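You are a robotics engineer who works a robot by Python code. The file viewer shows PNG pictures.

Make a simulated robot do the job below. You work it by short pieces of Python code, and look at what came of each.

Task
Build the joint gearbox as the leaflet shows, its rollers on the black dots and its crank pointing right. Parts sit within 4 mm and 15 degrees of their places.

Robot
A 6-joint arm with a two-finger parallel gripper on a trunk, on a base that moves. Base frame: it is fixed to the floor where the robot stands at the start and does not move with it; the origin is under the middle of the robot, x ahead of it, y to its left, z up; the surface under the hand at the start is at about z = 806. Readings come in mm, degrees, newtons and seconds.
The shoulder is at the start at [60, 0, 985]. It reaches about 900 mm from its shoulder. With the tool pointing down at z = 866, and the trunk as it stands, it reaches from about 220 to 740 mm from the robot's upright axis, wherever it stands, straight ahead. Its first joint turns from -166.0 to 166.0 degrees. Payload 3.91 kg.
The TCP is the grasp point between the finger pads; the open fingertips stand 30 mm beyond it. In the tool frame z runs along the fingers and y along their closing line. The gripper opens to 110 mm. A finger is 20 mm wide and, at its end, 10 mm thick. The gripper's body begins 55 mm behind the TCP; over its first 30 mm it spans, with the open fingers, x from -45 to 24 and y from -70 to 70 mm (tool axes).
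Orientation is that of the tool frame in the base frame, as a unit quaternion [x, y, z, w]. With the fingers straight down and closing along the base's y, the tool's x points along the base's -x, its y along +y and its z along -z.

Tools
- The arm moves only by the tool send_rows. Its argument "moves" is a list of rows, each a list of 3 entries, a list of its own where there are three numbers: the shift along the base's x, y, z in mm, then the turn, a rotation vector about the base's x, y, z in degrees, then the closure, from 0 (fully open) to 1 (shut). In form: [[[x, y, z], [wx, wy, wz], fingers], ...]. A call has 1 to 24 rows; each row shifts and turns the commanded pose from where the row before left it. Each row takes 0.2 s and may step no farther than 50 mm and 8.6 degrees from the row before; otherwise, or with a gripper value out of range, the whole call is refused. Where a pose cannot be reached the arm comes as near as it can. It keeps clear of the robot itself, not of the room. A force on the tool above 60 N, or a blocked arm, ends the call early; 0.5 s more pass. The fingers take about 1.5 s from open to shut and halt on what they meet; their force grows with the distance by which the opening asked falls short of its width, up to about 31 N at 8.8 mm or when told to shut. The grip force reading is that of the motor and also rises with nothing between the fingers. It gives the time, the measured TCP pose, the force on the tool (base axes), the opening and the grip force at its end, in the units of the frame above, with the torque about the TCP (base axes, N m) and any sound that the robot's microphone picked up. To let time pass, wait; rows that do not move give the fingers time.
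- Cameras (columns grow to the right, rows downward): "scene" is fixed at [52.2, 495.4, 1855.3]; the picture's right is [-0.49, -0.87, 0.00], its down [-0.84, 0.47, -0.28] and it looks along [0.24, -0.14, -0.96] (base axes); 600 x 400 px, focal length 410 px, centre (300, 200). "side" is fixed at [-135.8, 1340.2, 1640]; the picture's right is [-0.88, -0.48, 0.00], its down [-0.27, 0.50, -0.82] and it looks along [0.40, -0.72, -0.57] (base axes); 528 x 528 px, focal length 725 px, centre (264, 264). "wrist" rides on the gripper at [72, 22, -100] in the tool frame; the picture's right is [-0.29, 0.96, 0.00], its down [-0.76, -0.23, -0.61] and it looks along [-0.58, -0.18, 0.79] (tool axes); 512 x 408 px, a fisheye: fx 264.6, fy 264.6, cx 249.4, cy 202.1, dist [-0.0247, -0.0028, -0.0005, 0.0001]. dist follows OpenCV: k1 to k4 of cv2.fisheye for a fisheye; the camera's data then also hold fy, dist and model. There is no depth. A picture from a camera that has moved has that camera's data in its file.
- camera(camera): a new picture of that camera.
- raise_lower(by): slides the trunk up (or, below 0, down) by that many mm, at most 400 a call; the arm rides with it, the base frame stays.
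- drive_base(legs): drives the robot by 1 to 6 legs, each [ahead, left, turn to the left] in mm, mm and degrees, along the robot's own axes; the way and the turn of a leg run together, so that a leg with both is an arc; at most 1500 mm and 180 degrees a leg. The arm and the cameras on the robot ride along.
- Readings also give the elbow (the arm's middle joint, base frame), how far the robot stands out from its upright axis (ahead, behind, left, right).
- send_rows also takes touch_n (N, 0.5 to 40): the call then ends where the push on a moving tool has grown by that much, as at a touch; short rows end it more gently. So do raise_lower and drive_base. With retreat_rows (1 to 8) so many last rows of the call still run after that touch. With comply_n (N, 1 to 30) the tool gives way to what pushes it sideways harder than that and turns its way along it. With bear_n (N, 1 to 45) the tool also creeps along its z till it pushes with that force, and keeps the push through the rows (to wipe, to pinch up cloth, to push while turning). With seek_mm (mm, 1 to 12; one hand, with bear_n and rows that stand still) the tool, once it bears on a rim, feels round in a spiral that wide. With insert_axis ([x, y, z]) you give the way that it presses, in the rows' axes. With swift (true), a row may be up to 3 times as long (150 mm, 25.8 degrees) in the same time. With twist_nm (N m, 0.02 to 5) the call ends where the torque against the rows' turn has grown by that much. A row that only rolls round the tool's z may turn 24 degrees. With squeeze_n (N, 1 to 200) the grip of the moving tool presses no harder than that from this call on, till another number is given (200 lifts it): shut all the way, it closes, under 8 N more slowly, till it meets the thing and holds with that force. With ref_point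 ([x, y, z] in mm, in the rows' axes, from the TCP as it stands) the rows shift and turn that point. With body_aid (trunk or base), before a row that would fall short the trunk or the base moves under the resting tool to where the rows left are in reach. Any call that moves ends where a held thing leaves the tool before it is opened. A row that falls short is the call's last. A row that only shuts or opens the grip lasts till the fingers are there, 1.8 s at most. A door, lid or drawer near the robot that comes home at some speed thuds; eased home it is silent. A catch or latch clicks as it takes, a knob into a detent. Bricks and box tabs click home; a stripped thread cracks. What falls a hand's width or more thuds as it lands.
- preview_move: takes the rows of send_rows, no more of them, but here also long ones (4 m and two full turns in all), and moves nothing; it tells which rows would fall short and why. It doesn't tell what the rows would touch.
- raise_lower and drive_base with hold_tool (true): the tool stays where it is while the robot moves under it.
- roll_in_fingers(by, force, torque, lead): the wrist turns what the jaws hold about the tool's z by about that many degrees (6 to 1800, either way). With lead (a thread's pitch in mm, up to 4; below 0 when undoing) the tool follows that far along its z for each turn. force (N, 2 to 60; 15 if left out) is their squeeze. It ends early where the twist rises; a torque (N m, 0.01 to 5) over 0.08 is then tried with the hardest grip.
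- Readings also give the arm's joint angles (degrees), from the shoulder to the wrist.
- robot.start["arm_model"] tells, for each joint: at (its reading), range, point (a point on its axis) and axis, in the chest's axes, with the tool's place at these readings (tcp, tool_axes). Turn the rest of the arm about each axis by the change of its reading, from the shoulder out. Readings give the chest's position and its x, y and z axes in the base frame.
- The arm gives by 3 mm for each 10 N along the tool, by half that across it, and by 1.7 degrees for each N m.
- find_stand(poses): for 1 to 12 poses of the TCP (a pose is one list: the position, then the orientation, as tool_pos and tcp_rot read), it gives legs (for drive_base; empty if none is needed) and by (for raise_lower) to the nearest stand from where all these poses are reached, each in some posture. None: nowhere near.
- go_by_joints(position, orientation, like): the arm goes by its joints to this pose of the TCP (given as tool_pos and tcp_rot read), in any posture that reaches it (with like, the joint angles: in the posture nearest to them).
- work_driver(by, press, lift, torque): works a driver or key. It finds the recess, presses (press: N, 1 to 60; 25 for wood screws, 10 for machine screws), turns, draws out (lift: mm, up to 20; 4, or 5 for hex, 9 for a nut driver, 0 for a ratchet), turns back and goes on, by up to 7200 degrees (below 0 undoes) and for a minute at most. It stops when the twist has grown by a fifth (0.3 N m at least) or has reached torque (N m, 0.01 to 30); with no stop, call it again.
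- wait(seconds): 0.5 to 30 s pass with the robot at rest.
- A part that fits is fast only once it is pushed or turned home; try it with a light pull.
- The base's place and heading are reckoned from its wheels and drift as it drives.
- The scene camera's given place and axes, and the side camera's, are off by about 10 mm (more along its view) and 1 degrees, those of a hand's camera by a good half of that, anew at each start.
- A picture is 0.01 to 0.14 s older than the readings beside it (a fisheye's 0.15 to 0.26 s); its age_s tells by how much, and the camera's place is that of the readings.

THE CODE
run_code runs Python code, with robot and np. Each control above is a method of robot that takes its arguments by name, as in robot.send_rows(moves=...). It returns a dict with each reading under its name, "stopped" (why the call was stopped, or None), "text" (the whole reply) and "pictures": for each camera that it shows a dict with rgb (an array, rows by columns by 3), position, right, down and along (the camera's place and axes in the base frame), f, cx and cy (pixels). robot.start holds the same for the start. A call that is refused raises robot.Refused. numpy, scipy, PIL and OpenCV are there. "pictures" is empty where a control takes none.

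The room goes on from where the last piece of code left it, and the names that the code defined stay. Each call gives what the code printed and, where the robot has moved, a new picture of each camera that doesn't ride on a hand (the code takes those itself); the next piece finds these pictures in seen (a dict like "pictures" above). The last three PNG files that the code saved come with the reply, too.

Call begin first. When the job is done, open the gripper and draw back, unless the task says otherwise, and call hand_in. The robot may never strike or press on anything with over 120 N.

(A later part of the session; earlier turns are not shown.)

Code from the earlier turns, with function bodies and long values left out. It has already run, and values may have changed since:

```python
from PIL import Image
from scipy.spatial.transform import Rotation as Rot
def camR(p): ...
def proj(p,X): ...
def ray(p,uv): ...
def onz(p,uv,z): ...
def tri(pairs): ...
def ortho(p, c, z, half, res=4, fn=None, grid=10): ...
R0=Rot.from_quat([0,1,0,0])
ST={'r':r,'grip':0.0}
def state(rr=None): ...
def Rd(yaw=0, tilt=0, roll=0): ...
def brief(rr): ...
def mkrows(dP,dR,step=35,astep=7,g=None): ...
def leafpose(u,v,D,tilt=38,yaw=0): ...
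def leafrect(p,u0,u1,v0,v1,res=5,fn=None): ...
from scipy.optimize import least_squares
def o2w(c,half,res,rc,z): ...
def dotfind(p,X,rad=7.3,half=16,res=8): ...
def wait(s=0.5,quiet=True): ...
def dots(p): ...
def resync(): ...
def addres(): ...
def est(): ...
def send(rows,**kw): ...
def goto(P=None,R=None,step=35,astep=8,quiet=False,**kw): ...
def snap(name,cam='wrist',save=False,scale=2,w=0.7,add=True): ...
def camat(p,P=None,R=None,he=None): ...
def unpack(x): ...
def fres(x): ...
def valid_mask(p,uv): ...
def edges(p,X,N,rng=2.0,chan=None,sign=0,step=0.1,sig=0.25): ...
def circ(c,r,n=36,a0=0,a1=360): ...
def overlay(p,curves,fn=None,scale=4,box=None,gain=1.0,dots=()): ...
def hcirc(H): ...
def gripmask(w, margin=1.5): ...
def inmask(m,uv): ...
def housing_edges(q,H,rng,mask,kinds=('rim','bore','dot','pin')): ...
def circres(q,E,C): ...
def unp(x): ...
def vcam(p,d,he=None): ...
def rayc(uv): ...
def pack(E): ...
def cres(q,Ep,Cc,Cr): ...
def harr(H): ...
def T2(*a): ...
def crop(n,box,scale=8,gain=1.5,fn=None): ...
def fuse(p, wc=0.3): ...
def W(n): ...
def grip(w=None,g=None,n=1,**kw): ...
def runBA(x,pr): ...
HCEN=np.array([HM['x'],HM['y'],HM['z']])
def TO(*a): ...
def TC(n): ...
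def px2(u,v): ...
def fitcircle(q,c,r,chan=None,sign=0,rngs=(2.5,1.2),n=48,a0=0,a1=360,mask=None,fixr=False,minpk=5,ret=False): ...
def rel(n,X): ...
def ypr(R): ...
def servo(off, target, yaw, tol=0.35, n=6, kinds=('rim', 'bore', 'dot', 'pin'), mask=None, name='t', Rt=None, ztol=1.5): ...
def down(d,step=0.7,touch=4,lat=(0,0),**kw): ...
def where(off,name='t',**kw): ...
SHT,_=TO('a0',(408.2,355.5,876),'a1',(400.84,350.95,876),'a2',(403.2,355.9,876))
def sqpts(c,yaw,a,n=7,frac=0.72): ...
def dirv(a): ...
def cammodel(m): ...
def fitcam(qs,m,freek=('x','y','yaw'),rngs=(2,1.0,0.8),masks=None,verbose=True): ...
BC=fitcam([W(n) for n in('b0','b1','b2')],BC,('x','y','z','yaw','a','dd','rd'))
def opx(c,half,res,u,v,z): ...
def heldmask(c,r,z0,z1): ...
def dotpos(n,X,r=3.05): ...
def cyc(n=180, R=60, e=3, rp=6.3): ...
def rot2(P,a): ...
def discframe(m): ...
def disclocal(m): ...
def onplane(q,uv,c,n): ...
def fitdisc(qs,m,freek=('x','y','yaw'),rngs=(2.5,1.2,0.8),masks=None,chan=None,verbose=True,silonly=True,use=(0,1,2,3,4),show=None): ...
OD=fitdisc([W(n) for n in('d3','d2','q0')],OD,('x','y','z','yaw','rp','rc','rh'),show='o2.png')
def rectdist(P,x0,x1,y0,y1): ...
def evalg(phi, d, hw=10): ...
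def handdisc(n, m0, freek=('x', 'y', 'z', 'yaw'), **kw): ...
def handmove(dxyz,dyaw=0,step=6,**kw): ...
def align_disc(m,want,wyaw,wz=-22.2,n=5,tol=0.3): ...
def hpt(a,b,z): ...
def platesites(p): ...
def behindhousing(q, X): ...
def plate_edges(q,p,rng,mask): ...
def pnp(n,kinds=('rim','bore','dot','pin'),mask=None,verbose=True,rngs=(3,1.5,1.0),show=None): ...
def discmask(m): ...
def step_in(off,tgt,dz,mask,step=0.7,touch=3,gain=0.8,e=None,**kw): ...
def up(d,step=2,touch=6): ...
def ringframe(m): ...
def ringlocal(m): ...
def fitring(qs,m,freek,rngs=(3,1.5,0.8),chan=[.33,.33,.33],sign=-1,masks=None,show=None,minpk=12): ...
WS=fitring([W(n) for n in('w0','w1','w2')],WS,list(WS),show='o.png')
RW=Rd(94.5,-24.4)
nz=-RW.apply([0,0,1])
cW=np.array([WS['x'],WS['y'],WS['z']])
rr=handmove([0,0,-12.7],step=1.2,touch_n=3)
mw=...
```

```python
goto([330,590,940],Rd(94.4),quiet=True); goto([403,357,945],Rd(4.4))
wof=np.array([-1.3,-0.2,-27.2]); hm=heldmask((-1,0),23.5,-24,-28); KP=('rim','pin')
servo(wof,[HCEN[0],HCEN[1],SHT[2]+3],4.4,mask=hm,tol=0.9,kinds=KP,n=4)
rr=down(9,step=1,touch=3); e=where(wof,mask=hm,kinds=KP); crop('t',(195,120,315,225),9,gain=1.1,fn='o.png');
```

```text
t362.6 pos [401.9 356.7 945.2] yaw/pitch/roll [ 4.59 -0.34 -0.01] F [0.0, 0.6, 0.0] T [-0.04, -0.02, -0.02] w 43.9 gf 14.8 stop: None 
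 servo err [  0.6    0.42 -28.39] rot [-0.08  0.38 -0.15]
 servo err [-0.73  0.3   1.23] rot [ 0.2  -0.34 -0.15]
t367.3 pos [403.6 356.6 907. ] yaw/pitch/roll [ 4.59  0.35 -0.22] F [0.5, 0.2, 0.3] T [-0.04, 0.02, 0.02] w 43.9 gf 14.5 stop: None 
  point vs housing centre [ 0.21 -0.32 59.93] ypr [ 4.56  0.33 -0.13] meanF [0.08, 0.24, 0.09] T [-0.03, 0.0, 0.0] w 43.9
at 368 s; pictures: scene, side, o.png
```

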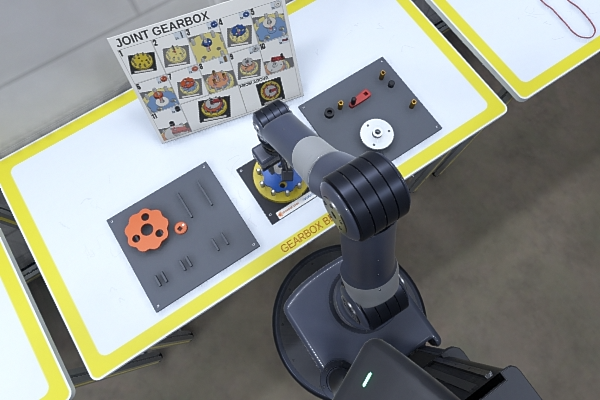

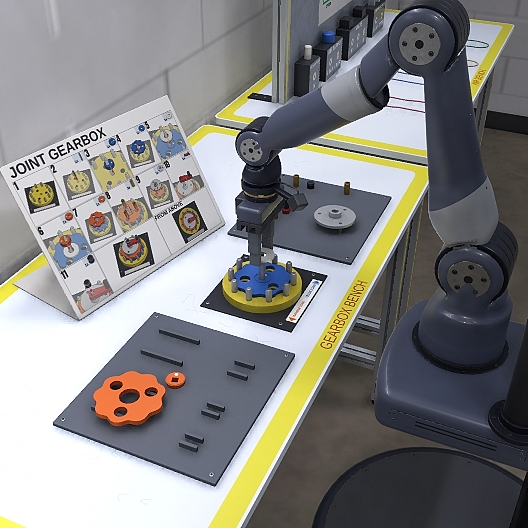

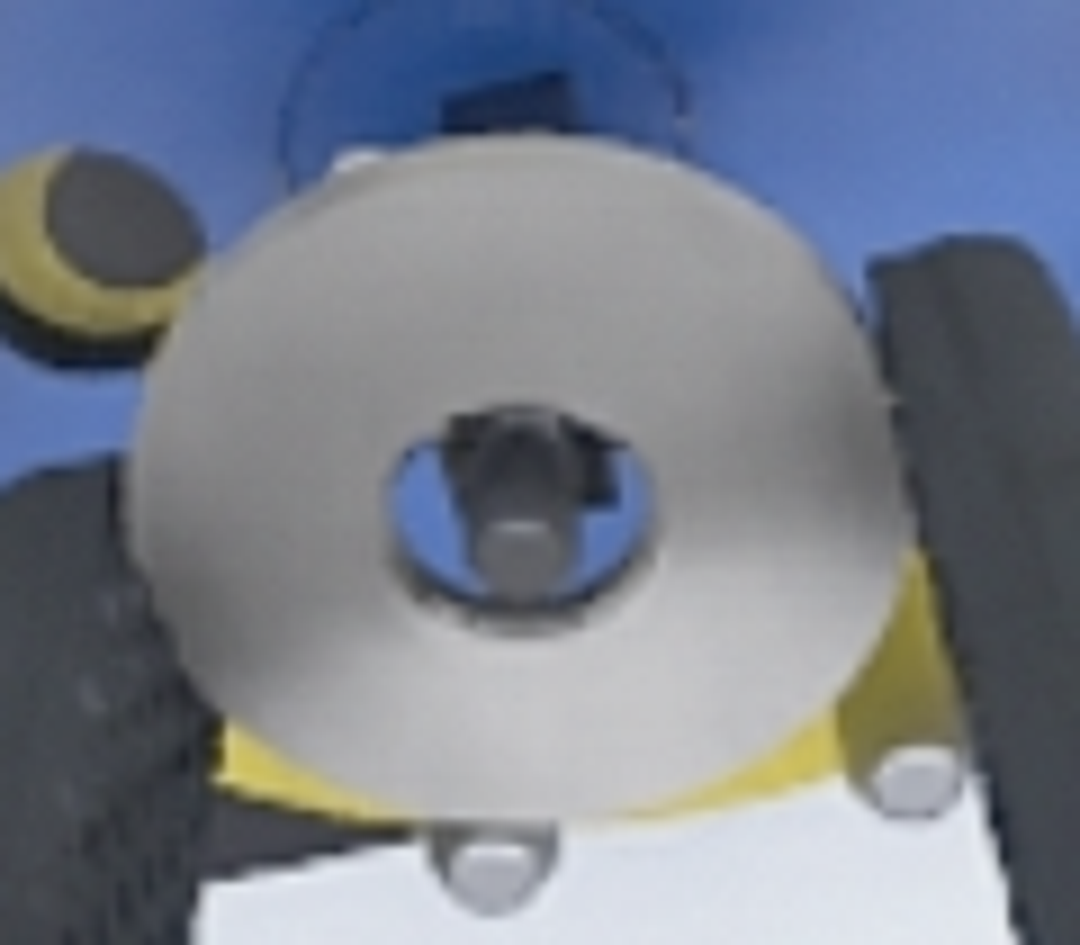

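```python
rr,e=step_in(wof,HCEN,9,hm,e=e,step=0.7,touch=3,kinds=KP)
if not rr['stopped']: rr,e=step_in(wof,HCEN,18,hm,e=e,step=1.5,touch=3,kinds=KP)
if not rr['stopped']: rr,e=step_in(wof,HCEN,e[2]-15,hm,e=e,step=1.5,touch=3,kinds=KP)
if not rr['stopped']: rr,e=step_in(wof,HCEN,e[2]-9.5,hm,e=e,step=0.5,touch=2.5,kinds=KP)
crop('t',(175,110,335,245),7,gain=1.1,fn='o.png');
```

```text
t370.9 pos [402.3 356.6 898.8] yaw/pitch/roll [ 4.59  0.35 -0.22] F [-0.4, 0.1, -0.3] T [-0.02, 0.0, 0.03] w 43.9 gf 15.1 stop: None 
  point vs housing centre [ 0.08 -0.4  50.53] ypr [ 4.57  0.32 -0.15] meanF [0.22, -0.31, -0.21] T [0.01, 0.0, -0.04] w 43.9
  err to seat [ 0.08 -0.4  50.53]
t374.4 pos [403.5 358.  880.2] yaw/pitch/roll [ 4.59  0.35 -0.22] F [-0.1, 0.6, -0.2] T [-0.01, -0.01, -0.02] w 43.9 gf 14.7 stop: None 
  point vs housing centre [ 0.02  0.01 33.24] ypr [ 4.56  0.32 -0.15] meanF [-0.2, -0.22, 0.1] T [0.01, 0.02, 0.0] w 43.9
  err to seat [ 0.02  0.01 33.24]
t378.2 pos [403.3 357.1 861.2] yaw/pitch/roll [ 4.59  0.35 -0.22] F [-0.2, -0.4, 0.4] T [0.0, 0.02, 0.05] w 43.9 gf 14.7 stop: None 
  point vs housing centre [ 0.22 -0.23 14.3 ] ypr [ 4.54  0.32 -0.17] meanF [-0.17, -0.01, -0.52] T [-0.04, 0.03, 0.03] w 43.9
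  err to seat [ 0.22 -0.23 14.3 ]
t381.1 pos [403.2 357.2 858.3] yaw/pitch/roll [ 4.59  0.35 -0.22] F [-0.4, -1.3, 0.6] T [0.0, 0.0, 0.0] w 43.9 gf 15.6 stop: stopped in row 9: the force on the tool changed by as much as was asked; the commanded pose now lies on the row's line, as far along as the tool got 
  point vs housing centre [ 0.08  0.67 10.81] ypr [ 4.57  0.35 -0.18] meanF [0.01, -0.89, 0.58] T [0.02, -0.02, 0.01] w 43.9
  err to seat [ 0.08  0.67 10.81]
at 382 s; pictures: scene, side, o.png
```

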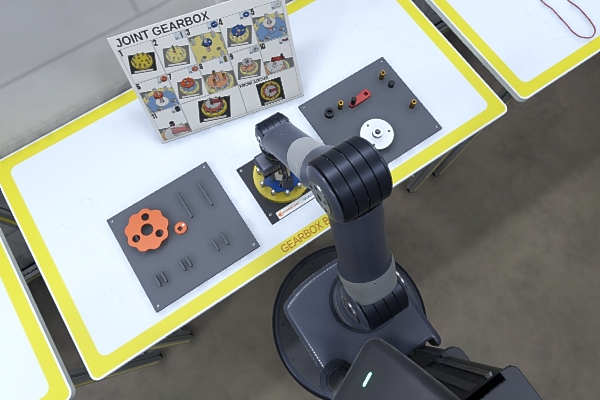

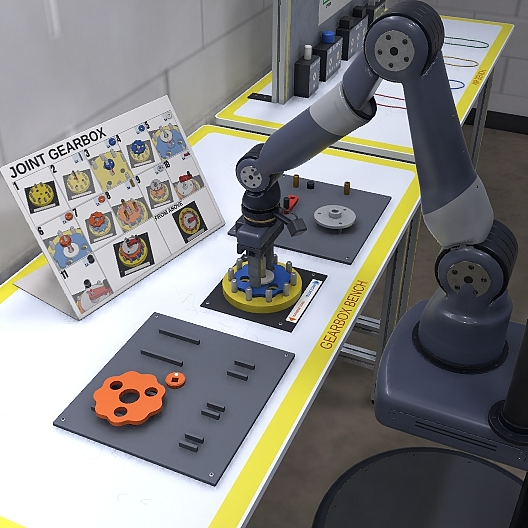

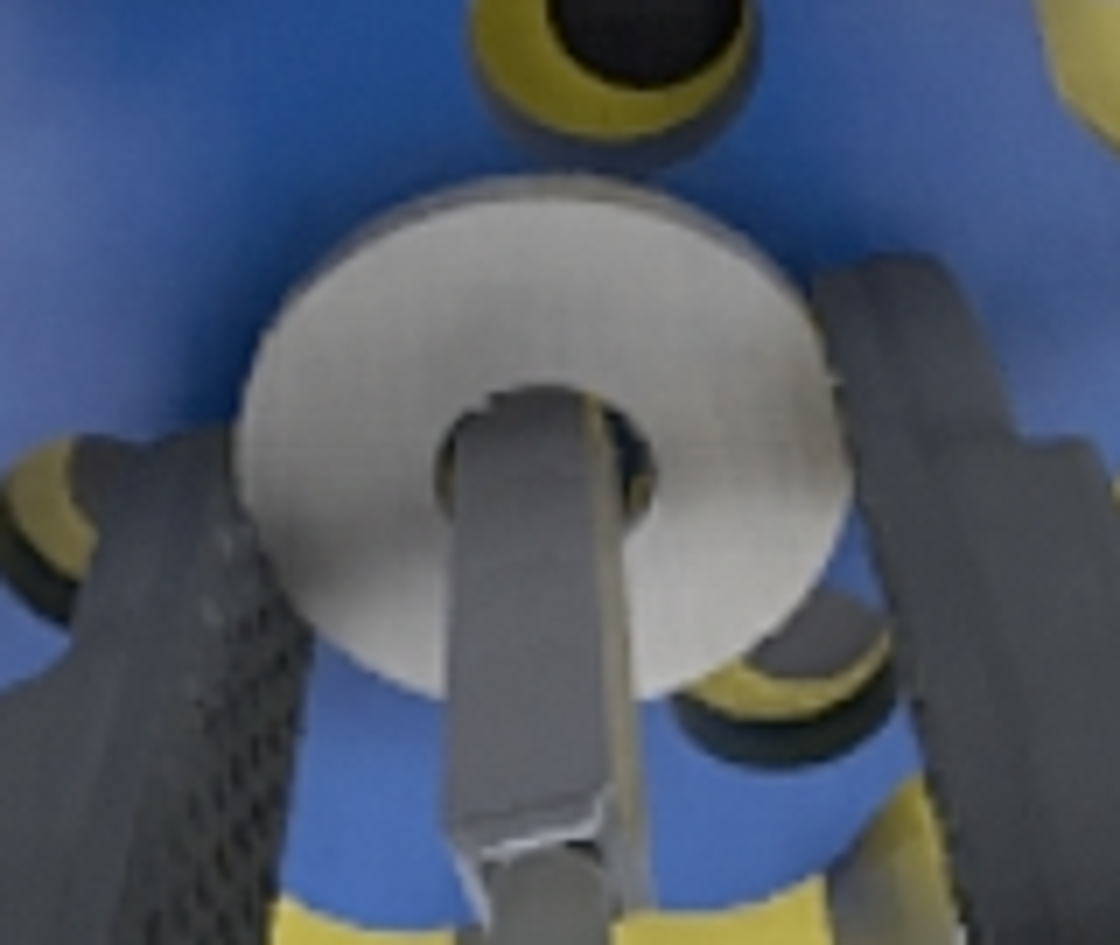

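```python
send([[[0,-0.5,1.0],[0,0,0],1.0]]); brief(grip(w=58,n=2)); up(15,3); goto(est()[0]+[0,0,60],step=20)
grip(w=80); snap('a6'); pnp('a6',kinds=KP)
goto([402,357,935],Rd(94.4)); snap('a7'); pnp('a7',kinds=KP)
fitring([W('a6'),W('a7')],dict(WS,x=HCEN[0],y=HCEN[1],z=HCEN[2]+11,rx=0,ry=0,t=3),('x','y','z','ro','t'),chan=[1,0,0],show='o2.png')
goto([398,600,940],Rd(94.4),quiet=True)
goto([398,655,880],Rd(94.4)); snap('o0')
goto([398,655,880],Rd(20)); snap('o1')
OC=dict(BC,x=397,y=657.5,z=814.5,yaw=-58)
Image.fromarray(np.hstack([ortho(W(n),(398,655),814.5,40,9) for n in('o0','o1')])).save('o.png')
```

```text
t383.2 pos [403.5 357.1 860.2] yaw/pitch/roll [ 4.59  0.35 -0.22] F [-0.8, -0.1, -0.1] T [0.01, -0.02, -0.02] w 57.8 gf 0.2 stop: None 
t384.6 pos [403.  356.2 875.1] yaw/pitch/roll [ 4.59  0.35 -0.22] F [0.4, 0.9, -0.2] T [-0.01, -0.03, -0.04] w 57.8 gf 0.1 stop: None 
t385.7 pos [402.6 357.4 934.3] yaw/pitch/roll [ 4.59  0.35 -0.22] F [-0.3, 0.0, 0.4] T [-0.02, 0.0, 0.05] w 57.8 gf 0.0 stop: None 
a6 pnp [404.16 357.99 933.59] [ 4.57  0.42 -0.17] d [ 0.51  0.23 -0.2   0.01 -0.03 -0.03] n 290 88 med 0.10 sd [0.13 0.13 0.08]
t389.9 pos [402.  357.6 935.3] yaw/pitch/roll [93.97 -0.17  0.32] F [0.7, 0.4, -0.2] T [0.0, 0.01, -0.02] w 79.9 gf 0.1 stop: None 
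a7 pnp [402.69 356.98 935.39] [93.95 -0.19  0.31] d [ 0.35 -0.14  0.02  0.02  0.03 -0.08] n 290 84 med 0.12 sd [0.13 0.12 0.09]
{'x': 401.5, 'y': 356.9, 'z': 831.83, 'rx': 0, 'ry': 0, 'ro': 23.17, 'ri': 7.7, 't': -0.76} 153 0.094
t394.1 pos [397.5 656.2 882.2] yaw/pitch/roll [94.46 -0.01  0.16] F [-0.4, 0.4, 0.0] T [-0.03, 0.0, -0.01] w 79.9 gf 0.0 stop: None 
t397.1 pos [397.4 655.1 880.6] yaw/pitch/roll [19.92  0.02 -0.11] F [-0.6, -0.1, -0.1] T [-0.01, 0.04, 0.01] w 79.9 gf 0.1 stop: None
at 398 s; pictures: scene, side, o2.png, o.png
```

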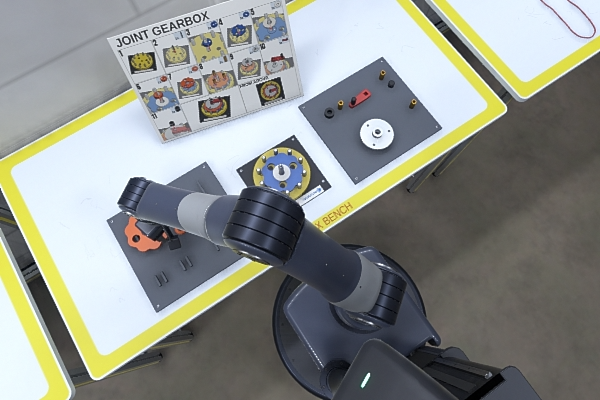

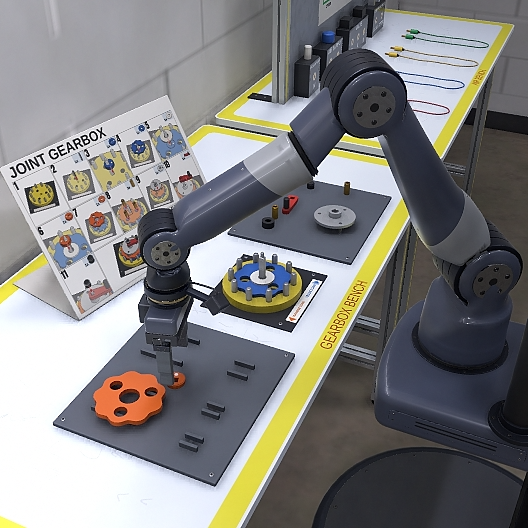

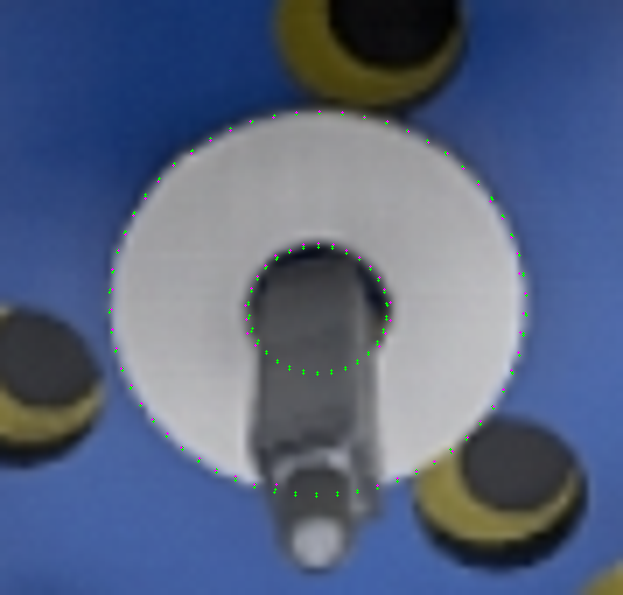

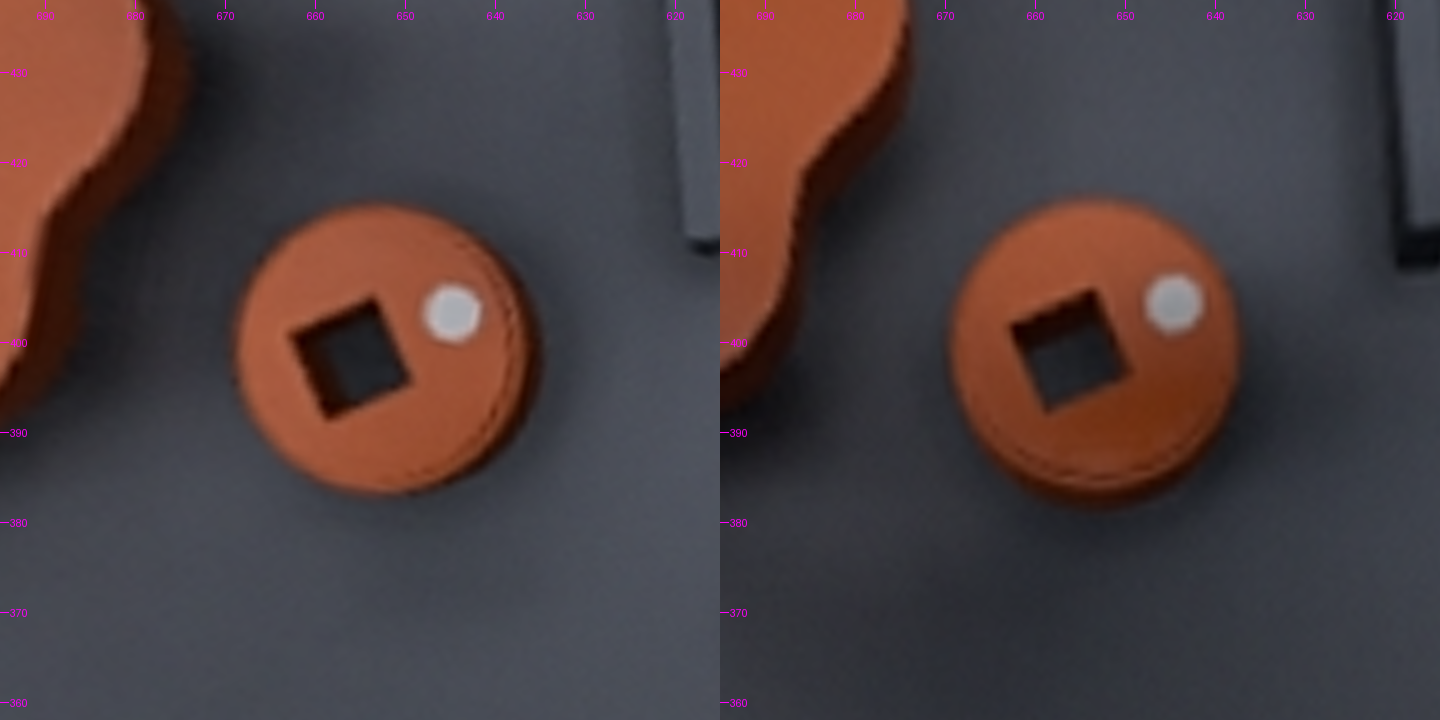

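```python
OC=dict(BC,x=398.5,y=655.7,z=814.3,yaw=-66)
OC=fitcam([W(n) for n in('o0','o1')],OC,('x','y','z','yaw'))
cc=np.array([OC['x'],OC['y'],0])+dirv(OC['yaw'])*2.8; gy=75
goto([cc[0],cc[1],880],Rd(gy),quiet=True); grip(w=46)
goto([cc[0],cc[1],858],Rd(gy),step=8); snap('o2',save=True)
c=rel('o2',[OC['x'],OC['y'],OC['z']]); mo=fitcam([TC('o2')],dict(OC,x=c[0],y=c[1],z=c[2],yaw=OC['yaw']-gy),('x','y','yaw'))
fitcam([TC('o2')],mo,('x','y','yaw','z'))
ctr=np.array([mo['x'],mo['y'],0])+dirv(mo['yaw'])*2.8; print('cam centre in hand',ctr)
```

```text
{'x': 398.08, 'y': 655.73, 'z': 815.31, 'yaw': -65.74, 'a': 10.56, 'dd': 12.47, 'rd': 3.05} 83 0.114
t402.3 pos [399.7 652.2 858. ] yaw/pitch/roll [74.89  0.02  0.16] F [-1.1, 0.0, 0.8] T [0.0, 0.0, 0.04] w 45.9 gf 0.0 stop: None 
{'x': 3.55, 'y': 2.09, 'z': np.float64(-42.98), 'yaw': -140.53, 'a': 10.56, 'dd': 12.47, 'rd': 3.05} 44 0.058
{'x': 3.46, 'y': 2.12, 'z': -42.82, 'yaw': -140.54, 'a': 10.56, 'dd': 12.47, 'rd': 3.05} 44 0.05
cam centre in hand [1.39 0.31 0.  ]
at 403 s; pictures: scene, side, o2.png
```

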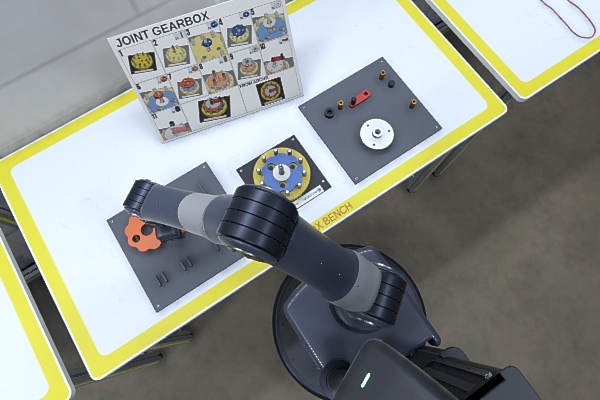

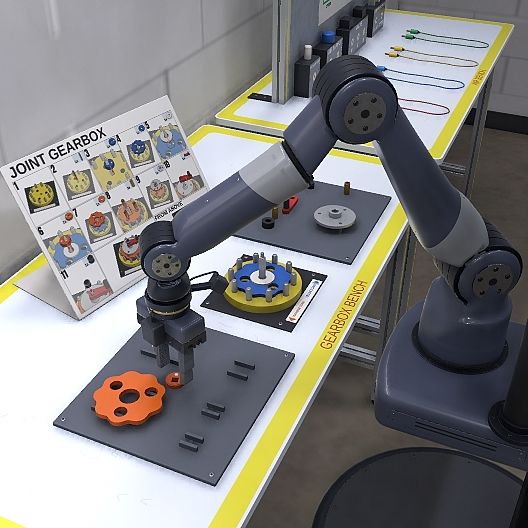

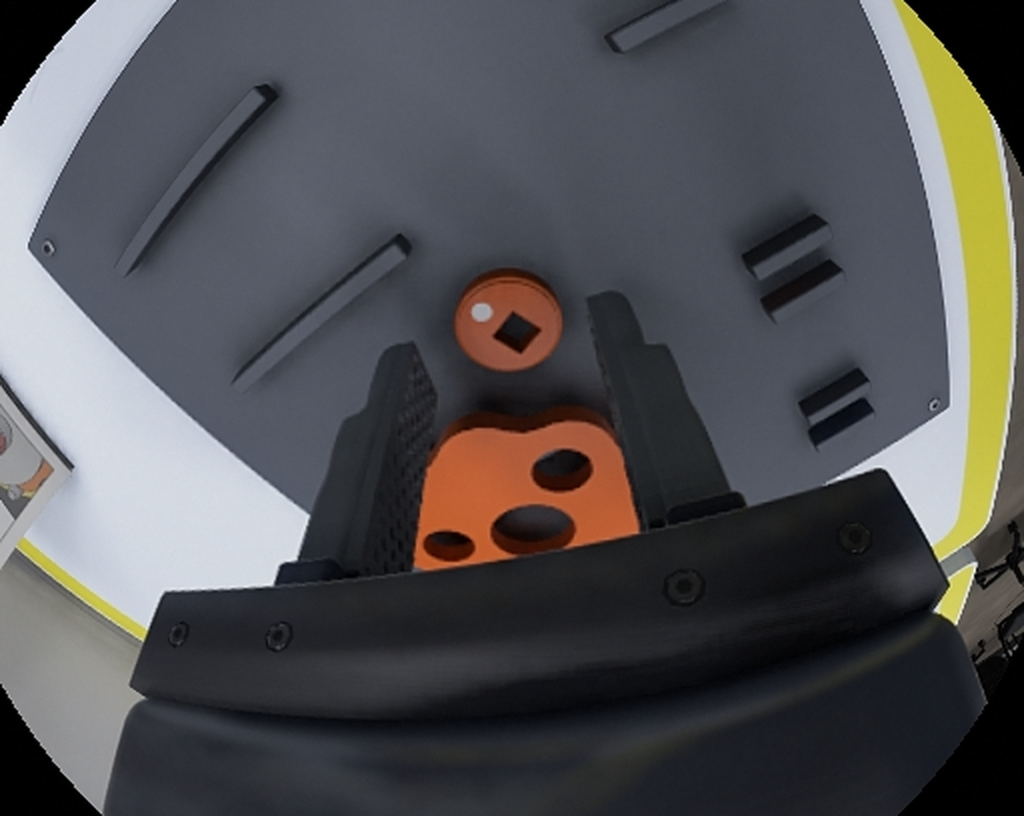

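```python
d=(est()[1]*R0.inv()).apply([1.2,0.3,0])
rr=down(42.9-22.9,step=1.0,touch=3,lat=d[:2])
snap('t'); mo=fitcam([TC('t')],dict(mo,x=2.2,y=1.8,z=-22.9),('x','y','yaw','z'))
if rr['stopped']: send([[[0,0,1.2],[0,0,0],ST['grip']]])
brief(grip(g=1.0,squeeze_n=20)); snap('t'); mo=fitcam([TC('t')],mo,('x','y','yaw','z'))
goto(est()[0]+[0,0,30],step=5); snap('o3',save=True); mo=fitcam([TC('o3')],mo,('x','y','yaw','z'))
fitcam([TC('b6')],dict(BC,x=0,y=3,z=-22,yaw=-90),('x','y','yaw','z'));
```

```text
t407.3 pos [398.5 653.8 837.9] yaw/pitch/roll [74.89  0.02  0.16] F [-0.4, -0.9, 2.1] T [-0.03, 0.0, 0.02] w 45.9 gf 0.1 stop: None 
{'x': 2.43, 'y': 1.47, 'z': -22.19, 'yaw': -140.82, 'a': 10.56, 'dd': 12.47, 'rd': 3.05} 44 0.038
t409.2 pos [398.4 654.  838.1] yaw/pitch/roll [74.89  0.02  0.16] F [0.3, 0.2, 2.8] T [-0.06, 0.03, -0.02] w 30.6 gf 18.0 stop: None 
{'x': 2.53, 'y': 1.97, 'z': -22.47, 'yaw': -140.89, 'a': 10.56, 'dd': 12.47, 'rd': 3.05} 44 0.06
t411.4 pos [398.3 653.7 867.7] yaw/pitch/roll [74.89  0.    0.  ] F [-0.9, -0.3, -0.1] T [0.01, -0.01, 0.02] w 30.6 gf 17.8 stop: None 
{'x': 2.42, 'y': 2.0, 'z': -22.34, 'yaw': -140.81, 'a': 10.56, 'dd': 12.47, 'rd': 3.05} 44 0.063
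{'x': -0.23, 'y': 3.19, 'z': -21.38, 'yaw': -89.3, 'a': 10.56, 'dd': 12.47, 'rd': 3.05} 44 0.07
at 412 s; pictures: scene, side, o3.png
```

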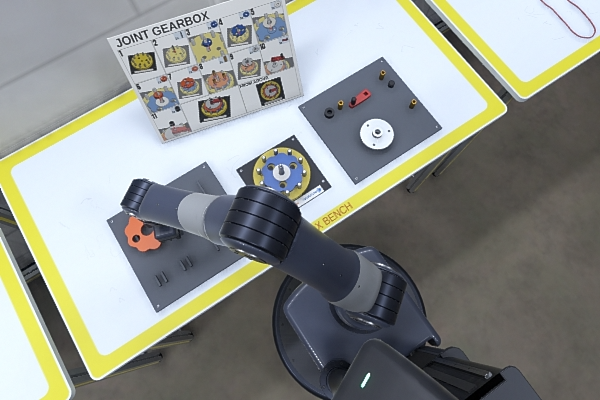

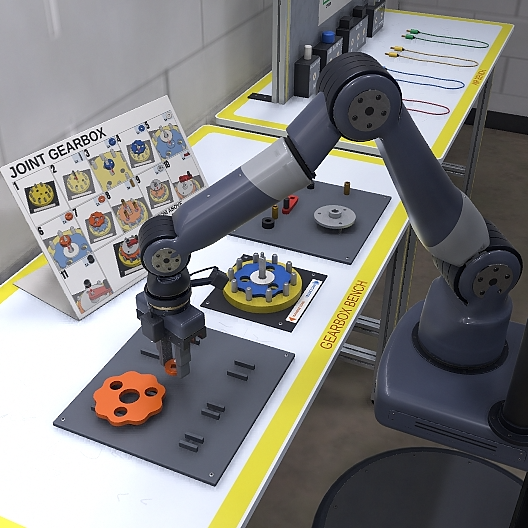

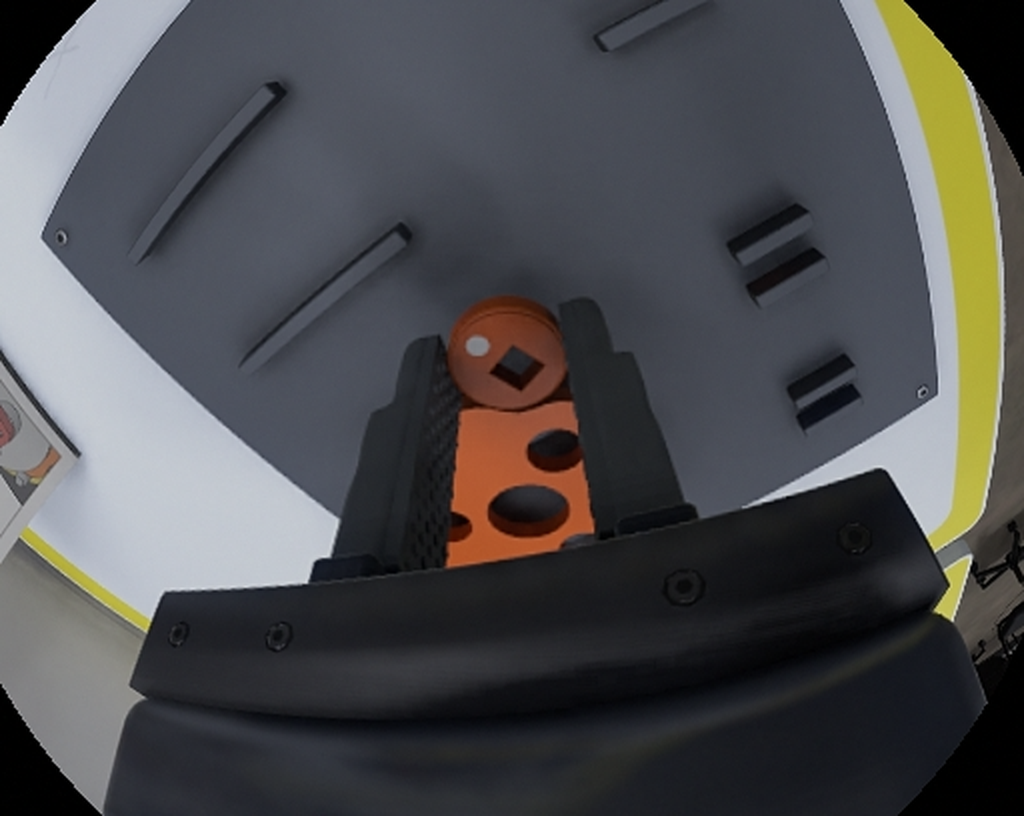

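```python
hm=heldmask((0,0),16,-22,-31); hole=np.array([2.35,2.0,-30.3]); fy=94.8+140.8-360
goto([400,630,945],Rd(30),quiet=True); goto([402,450,950],Rd(-50),quiet=True)
G=HCEN-Rot.from_euler('z',fy,degrees=True).apply(hole); goto([G[0],G[1],945],Rd(fy)); print(ST['r']['joint angles'])
servo(hole,[HCEN[0],HCEN[1],SHT[2]+3],fy,mask=hm,tol=0.8,kinds=KP,n=5)
rr=down(10.5,step=1,touch=3); e=where(hole,mask=hm,kinds=KP); crop('t',(205,130,305,220),10,gain=1.3,fn='o.png');
```

```text
t419.3 pos [401.3 360.1 947.7] yaw/pitch/roll [-124.31   -0.31    0.1 ] F [1.1, 0.7, 0.9] T [0.0, 0.02, 0.02] w 30.6 gf 18.2 stop: None 
[1.0, 20.4, 0.0, 97.7, -0.3, 61.9, 128.0]
 servo err [ -0.33   0.38 -26.32] rot [ 0.33 -0.08  0.06]
 servo err [-0.6   0.85  0.56] rot [-0.05  0.14  0.05]
 servo err [-0.   -0.25  0.54] rot [-0.06  0.17  0.05]
t425.6 pos [400.  361.2 908.8] yaw/pitch/roll [-124.46    0.2     0.11] F [0.2, 0.5, -1.0] T [-0.04, 0.0, 0.01] w 30.6 gf 17.6 stop: None 
  point vs housing centre [-0.75  1.24 58.74] ypr [-124.44    0.17    0.07] meanF [-0.09, 0.09, -0.24] T [0.01, -0.04, 0.02] w 30.6
at 426 s; pictures: scene, side, o.png
```

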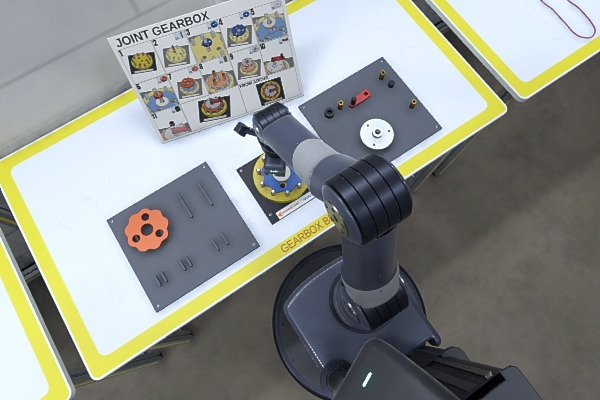

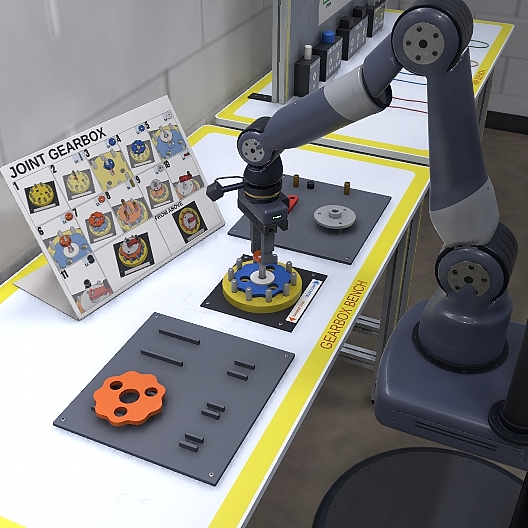

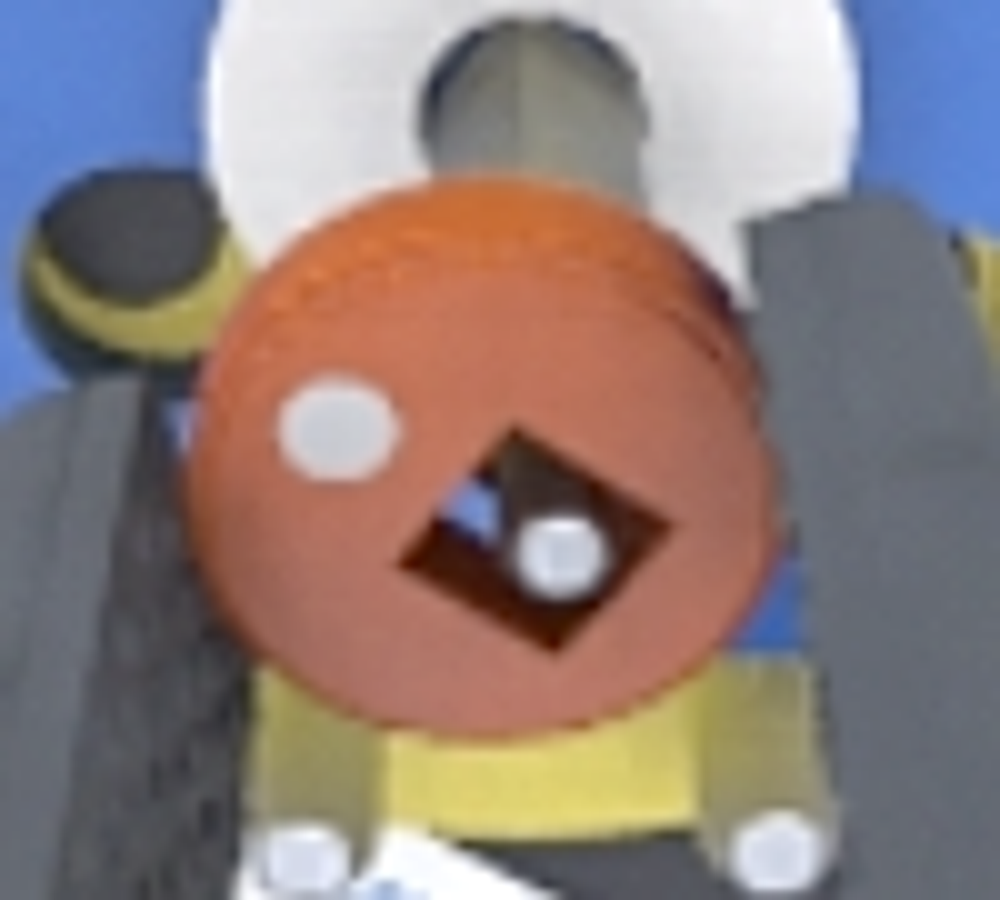

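```python
def center(off,tgt,mask,e=None,tol=0.4,n=4,zlift=0.0,**kw):
    for i in range(n):
        if e is None: e=where(off,mask=mask,**kw)+HCEN-tgt
        if np.linalg.norm(e[:2])<tol: return e
        g=ST['grip']; send([[[-e[0],-e[1],1.5],[0,0,0],g],[[0,0,-1.5+zlift],[0,0,0],g]]); e=None
    return where(off,mask=mask,**kw)+HCEN-tgt
e=center(hole,HCEN,hm,e,kinds=KP,tol=0.5)
rr,e=step_in(hole,HCEN,e[2]-50.5,hm,e=e,step=0.55,touch=4,kinds=KP); crop('t',(205,130,305,220),10,gain=1.3,fn='o.png');
```

```text
point vs housing centre [ 0.05 -0.15 58.89] ypr [-124.46    0.16    0.07] meanF [0.14, -0.01, -0.27] T [0.03, 0.05, 0.01] w 30.6
t431.1 pos [401.2 359.3 901.2] yaw/pitch/roll [-124.46    0.2     0.11] F [0.1, 0.0, -0.2] T [-0.02, -0.02, -0.01] w 30.6 gf 17.4 stop: None 
  point vs housing centre [ 0.4   0.16 50.94] ypr [-124.45    0.12    0.06] meanF [-0.09, 0.13, -0.23] T [-0.02, -0.01, 0.0] w 30.6
  err to seat [ 0.4   0.16 50.94]
at 432 s; pictures: scene, side, o.png
```

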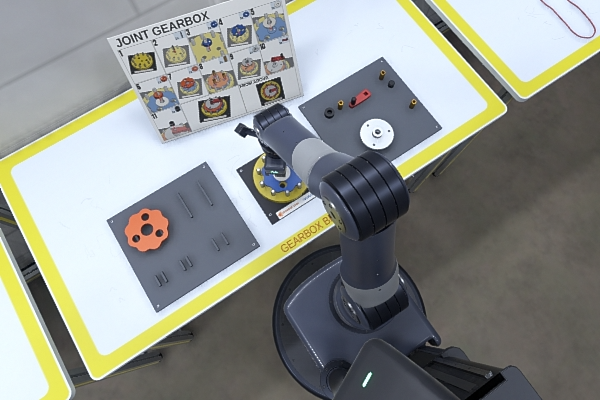

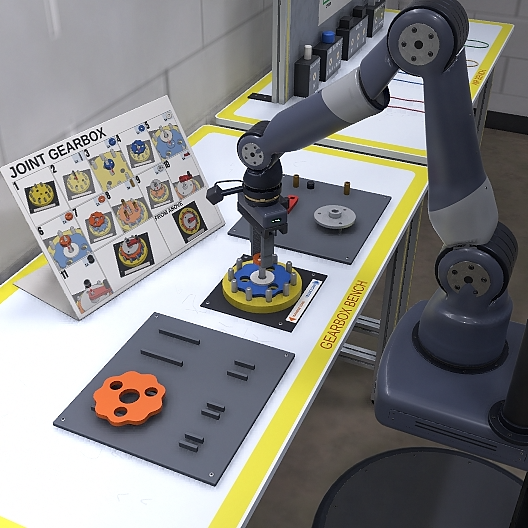

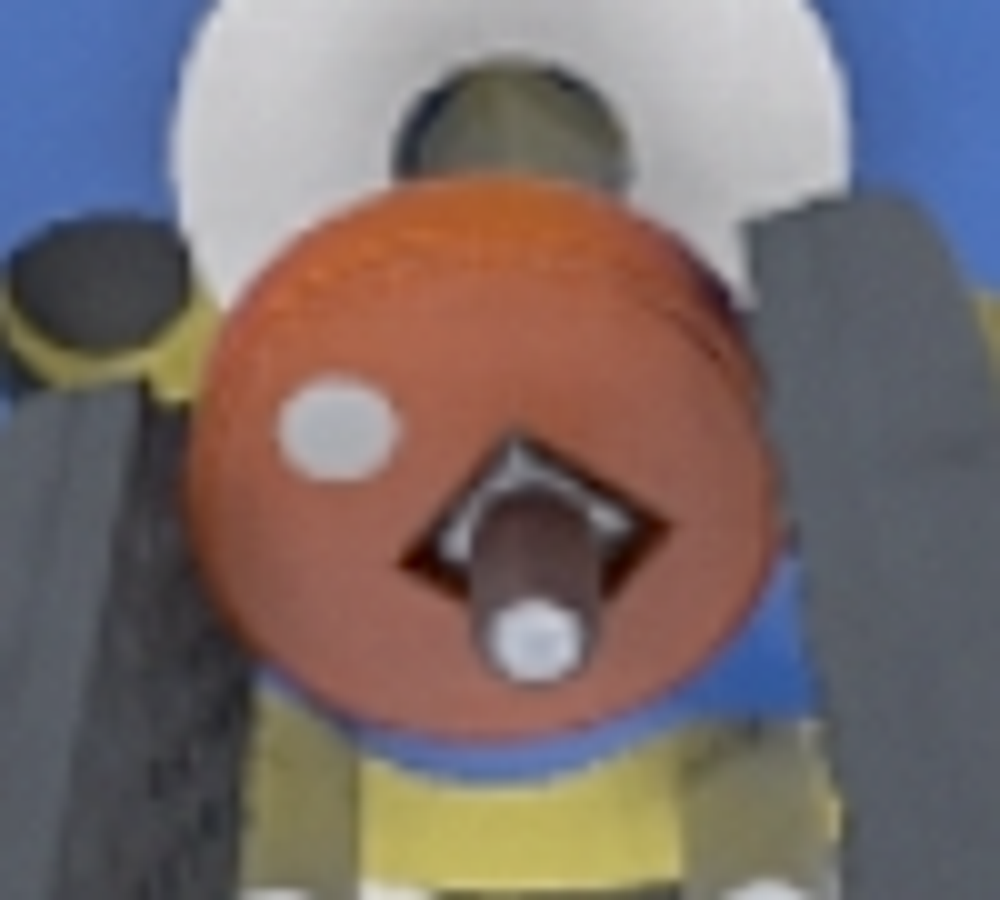

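```python
rr,e=step_in(hole,HCEN,17,hm,e=e,step=1.4,touch=5,kinds=KP,gain=0.5)
if not rr['stopped']: rr,e=step_in(hole,HCEN,e[2]-15.5,hm,e=e,step=1.4,touch=5,kinds=KP,gain=0.5)
if not rr['stopped']: rr,e=step_in(hole,HCEN,e[2]-8,hm,e=e,step=0.5,touch=3.5,kinds=KP,gain=0.5)
crop('t',(175,110,335,245),7,gain=1.1,fn='o.png');
```

```text
t434.8 pos [402.2 359.1 884.6] yaw/pitch/roll [-124.46    0.2     0.11] F [-1.0, 0.0, 0.1] T [0.03, 0.01, -0.03] w 30.6 gf 18.1 stop: None 
  point vs housing centre [ 0.18 -0.21 33.64] ypr [-124.44    0.14    0.05] meanF [-0.51, 0.0, -0.12] T [-0.02, 0.02, 0.0] w 30.6
  err to seat [ 0.18 -0.21 33.64]
t438.4 pos [401.9 360.  864.9] yaw/pitch/roll [-124.46    0.2     0.11] F [-0.2, 0.0, 0.4] T [0.02, -0.01, 0.01] w 30.6 gf 17.7 stop: None 
  point vs housing centre [-0.12 -0.89 15.42] ypr [-124.45    0.12    0.02] meanF [0.15, 0.59, 0.02] T [0.03, 0.01, 0.0] w 30.6
  err to seat [-0.12 -0.89 15.42]
t441.4 pos [402.2 360.7 862.5] yaw/pitch/roll [-124.46    0.05    0.15] F [-1.6, -1.0, 1.7] T [-0.02, 0.04, -0.02] w 30.6 gf 18.1 stop: stopped in row 9: the force on the tool changed by as much as was asked; the commanded pose now lies on the row's line, as far along as the tool got 
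  point vs housing centre [ 0.55  0.55 11.88] ypr [-124.47    0.04    0.04] meanF [-1.39, -0.97, 1.5] T [-0.06, 0.05, 0.03] w 30.6
  err to seat [ 0.55  0.55 11.88]
at 442 s; pictures: scene, side, o.png
```

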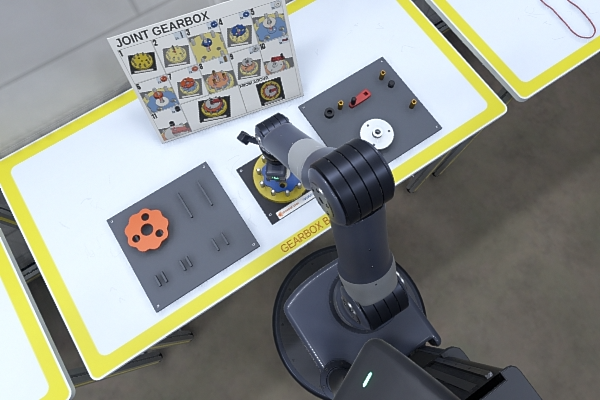

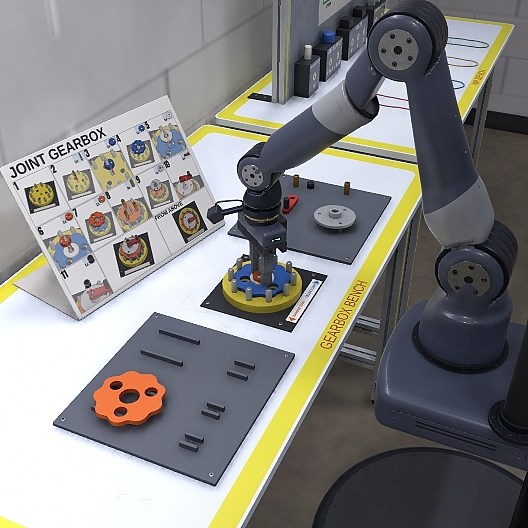

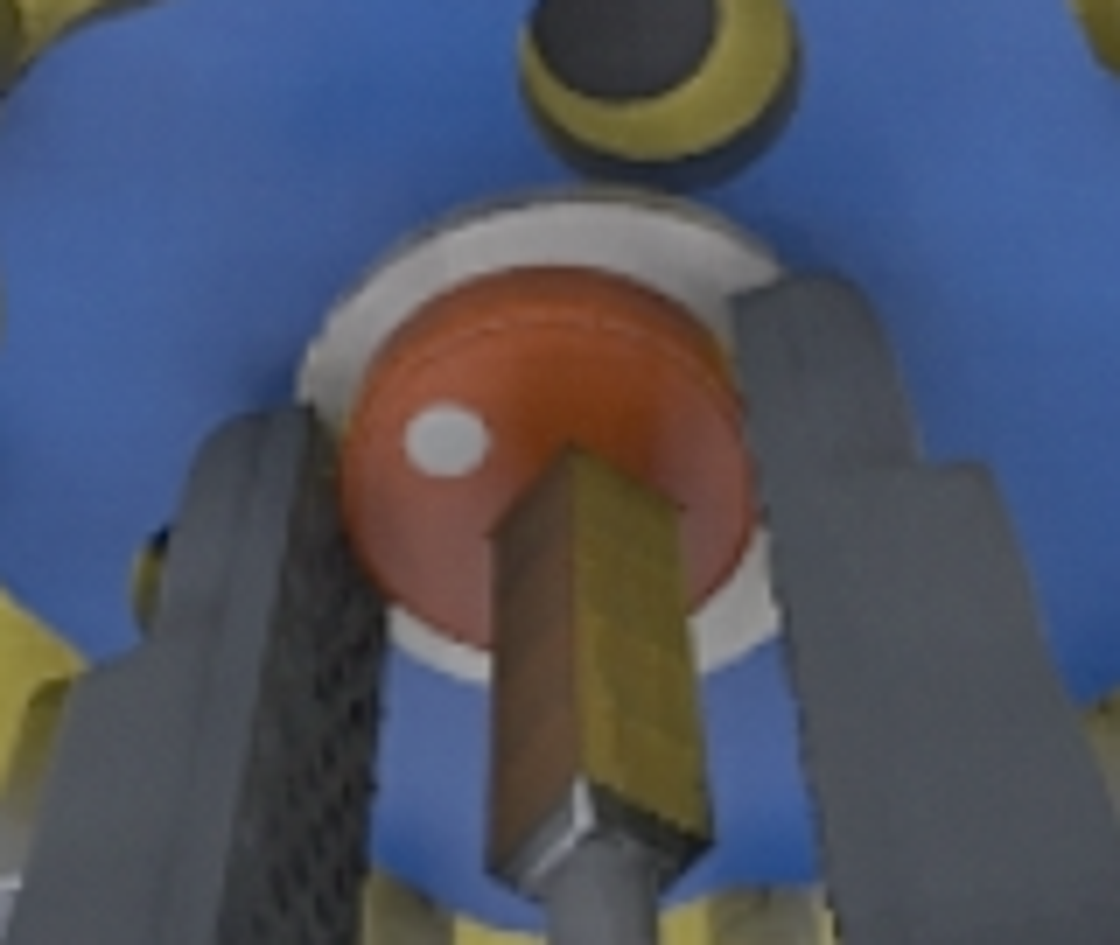

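```python
send([[[-0.4,-0.4,0.8],[0,0,0],1.0]]); brief(grip(w=44,n=2)); up(15,3); goto(est()[0]+[0,0,58],step=20)
grip(w=110); snap('a8'); pnp('a8',kinds=KP)
goto([402,357,935],Rd(-30)); snap('a9'); pnp('a9',kinds=KP)
X0=HCEN+dirv(94.8)*12.47+[0,0,20]
cs=[dotpos(n,X0) for n in('a8','a9')]; print(cs)
X,_=TO('a8',cs[0][0],'a9',cs[1][0]); d=X-HCEN; print('dot',d,np.degrees(np.arctan2(d[1],d[0])),_)
Image.fromarray(np.hstack([ortho(W(n),HCEN[:2],840.3,50,8) for n in('a8','a9')])).save('o.png')
OD.update(x=434.1,y=728.6,yaw=104.5-120,z=826,chan=[1,0,-1])
gy=OD['yaw']+180+198-360; g=evalg(108,-20.3); print(g,gy); WANT=np.array([-20.3,g['mid']])
G=np.array([OD['x'],OD['y'],0])-Rot.from_euler('z',gy,degrees=True).apply([*WANT,0])
goto([430,600,945],Rd(0),quiet=True); goto([G[0],G[1],900],Rd(gy),quiet=True)
goto([G[0],G[1],862],Rd(gy),step=12); snap('e0')
m=handdisc('e0',OD,show='o2.png')
```

```text
t443.5 pos [402.1 360.3 861.9] yaw/pitch/roll [-124.46    0.05    0.15] F [-0.8, 0.2, -0.1] T [-0.02, 0.03, -0.01] w 44.0 gf 0.0 stop: None 
t444.9 pos [401.9 358.5 878.8] yaw/pitch/roll [-124.46    0.05    0.15] F [0.0, -0.4, -0.7] T [0.0, -0.01, -0.01] w 44.0 gf 0.1 stop: None 
t446.0 pos [401.5 360.9 937.1] yaw/pitch/roll [-124.46    0.05    0.15] F [0.1, 0.4, -0.2] T [0.03, 0.03, -0.03] w 44.0 gf 0.1 stop: None 
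a8 pnp [402.18 359.94 935.75] [-124.43   -0.01    0.06] d [ 0.47 -0.3  -0.6   0.09  0.08  0.01] n 330 119 med 0.13 sd [0.12 0.12 0.08]
t450.7 pos [401.7 356.8 933.5] yaw/pitch/roll [-29.8    0.19  -0.17] F [-1.1, 0.1, 0.1] T [-0.01, -0.02, 0.01] w 109.9 gf 0.0 stop: None 
a9 pnp [401.39 355.92 934.19] [-29.99   0.18  -0.03] d [-0.3  -0.62  0.24  0.   -0.01 -0.01] n 314 99 med 0.12 sd [0.12 0.12 0.08]
[(array([400.8 , 369.62, 840.32]), np.float64(3.0179086176469703), 20, 0.07), (array([401.05, 369.49, 840.32]), np.float64(2.987850777275006), 20, 0.11)]
dot [-1.12 12.77 20.42] 95.02737584535679 [0.07984363056849408, 0.08073257108867932]
{'phi': 108, 'd': -20.3, 'w': np.float64(101.54068241860442), 'mid': np.float64(-0.6968626703024867), 'cl': np.float64(1.6370417543735574), 'x1': np.float64(-0.7987906680120105), 'x2': np.float64(1.4975053256434627), 'a1': np.float64(0.10799496863566375), 'a2': np.float64(-0.11449386995131894)} 2.5
t456.6 pos [453.9 729.2 860.6] yaw/pitch/roll [ 2.29 -0.11 -0.  ] F [-0.2, 0.3, -1.1] T [0.02, 0.01, -0.01] w 109.9 gf 0.0 stop: None 
{'x': -20.0, 'y': 0.46, 'z': -35.68, 'yaw': -17.87} 177 0.048
at 457 s; pictures: scene, side, o.png, o2.png
```

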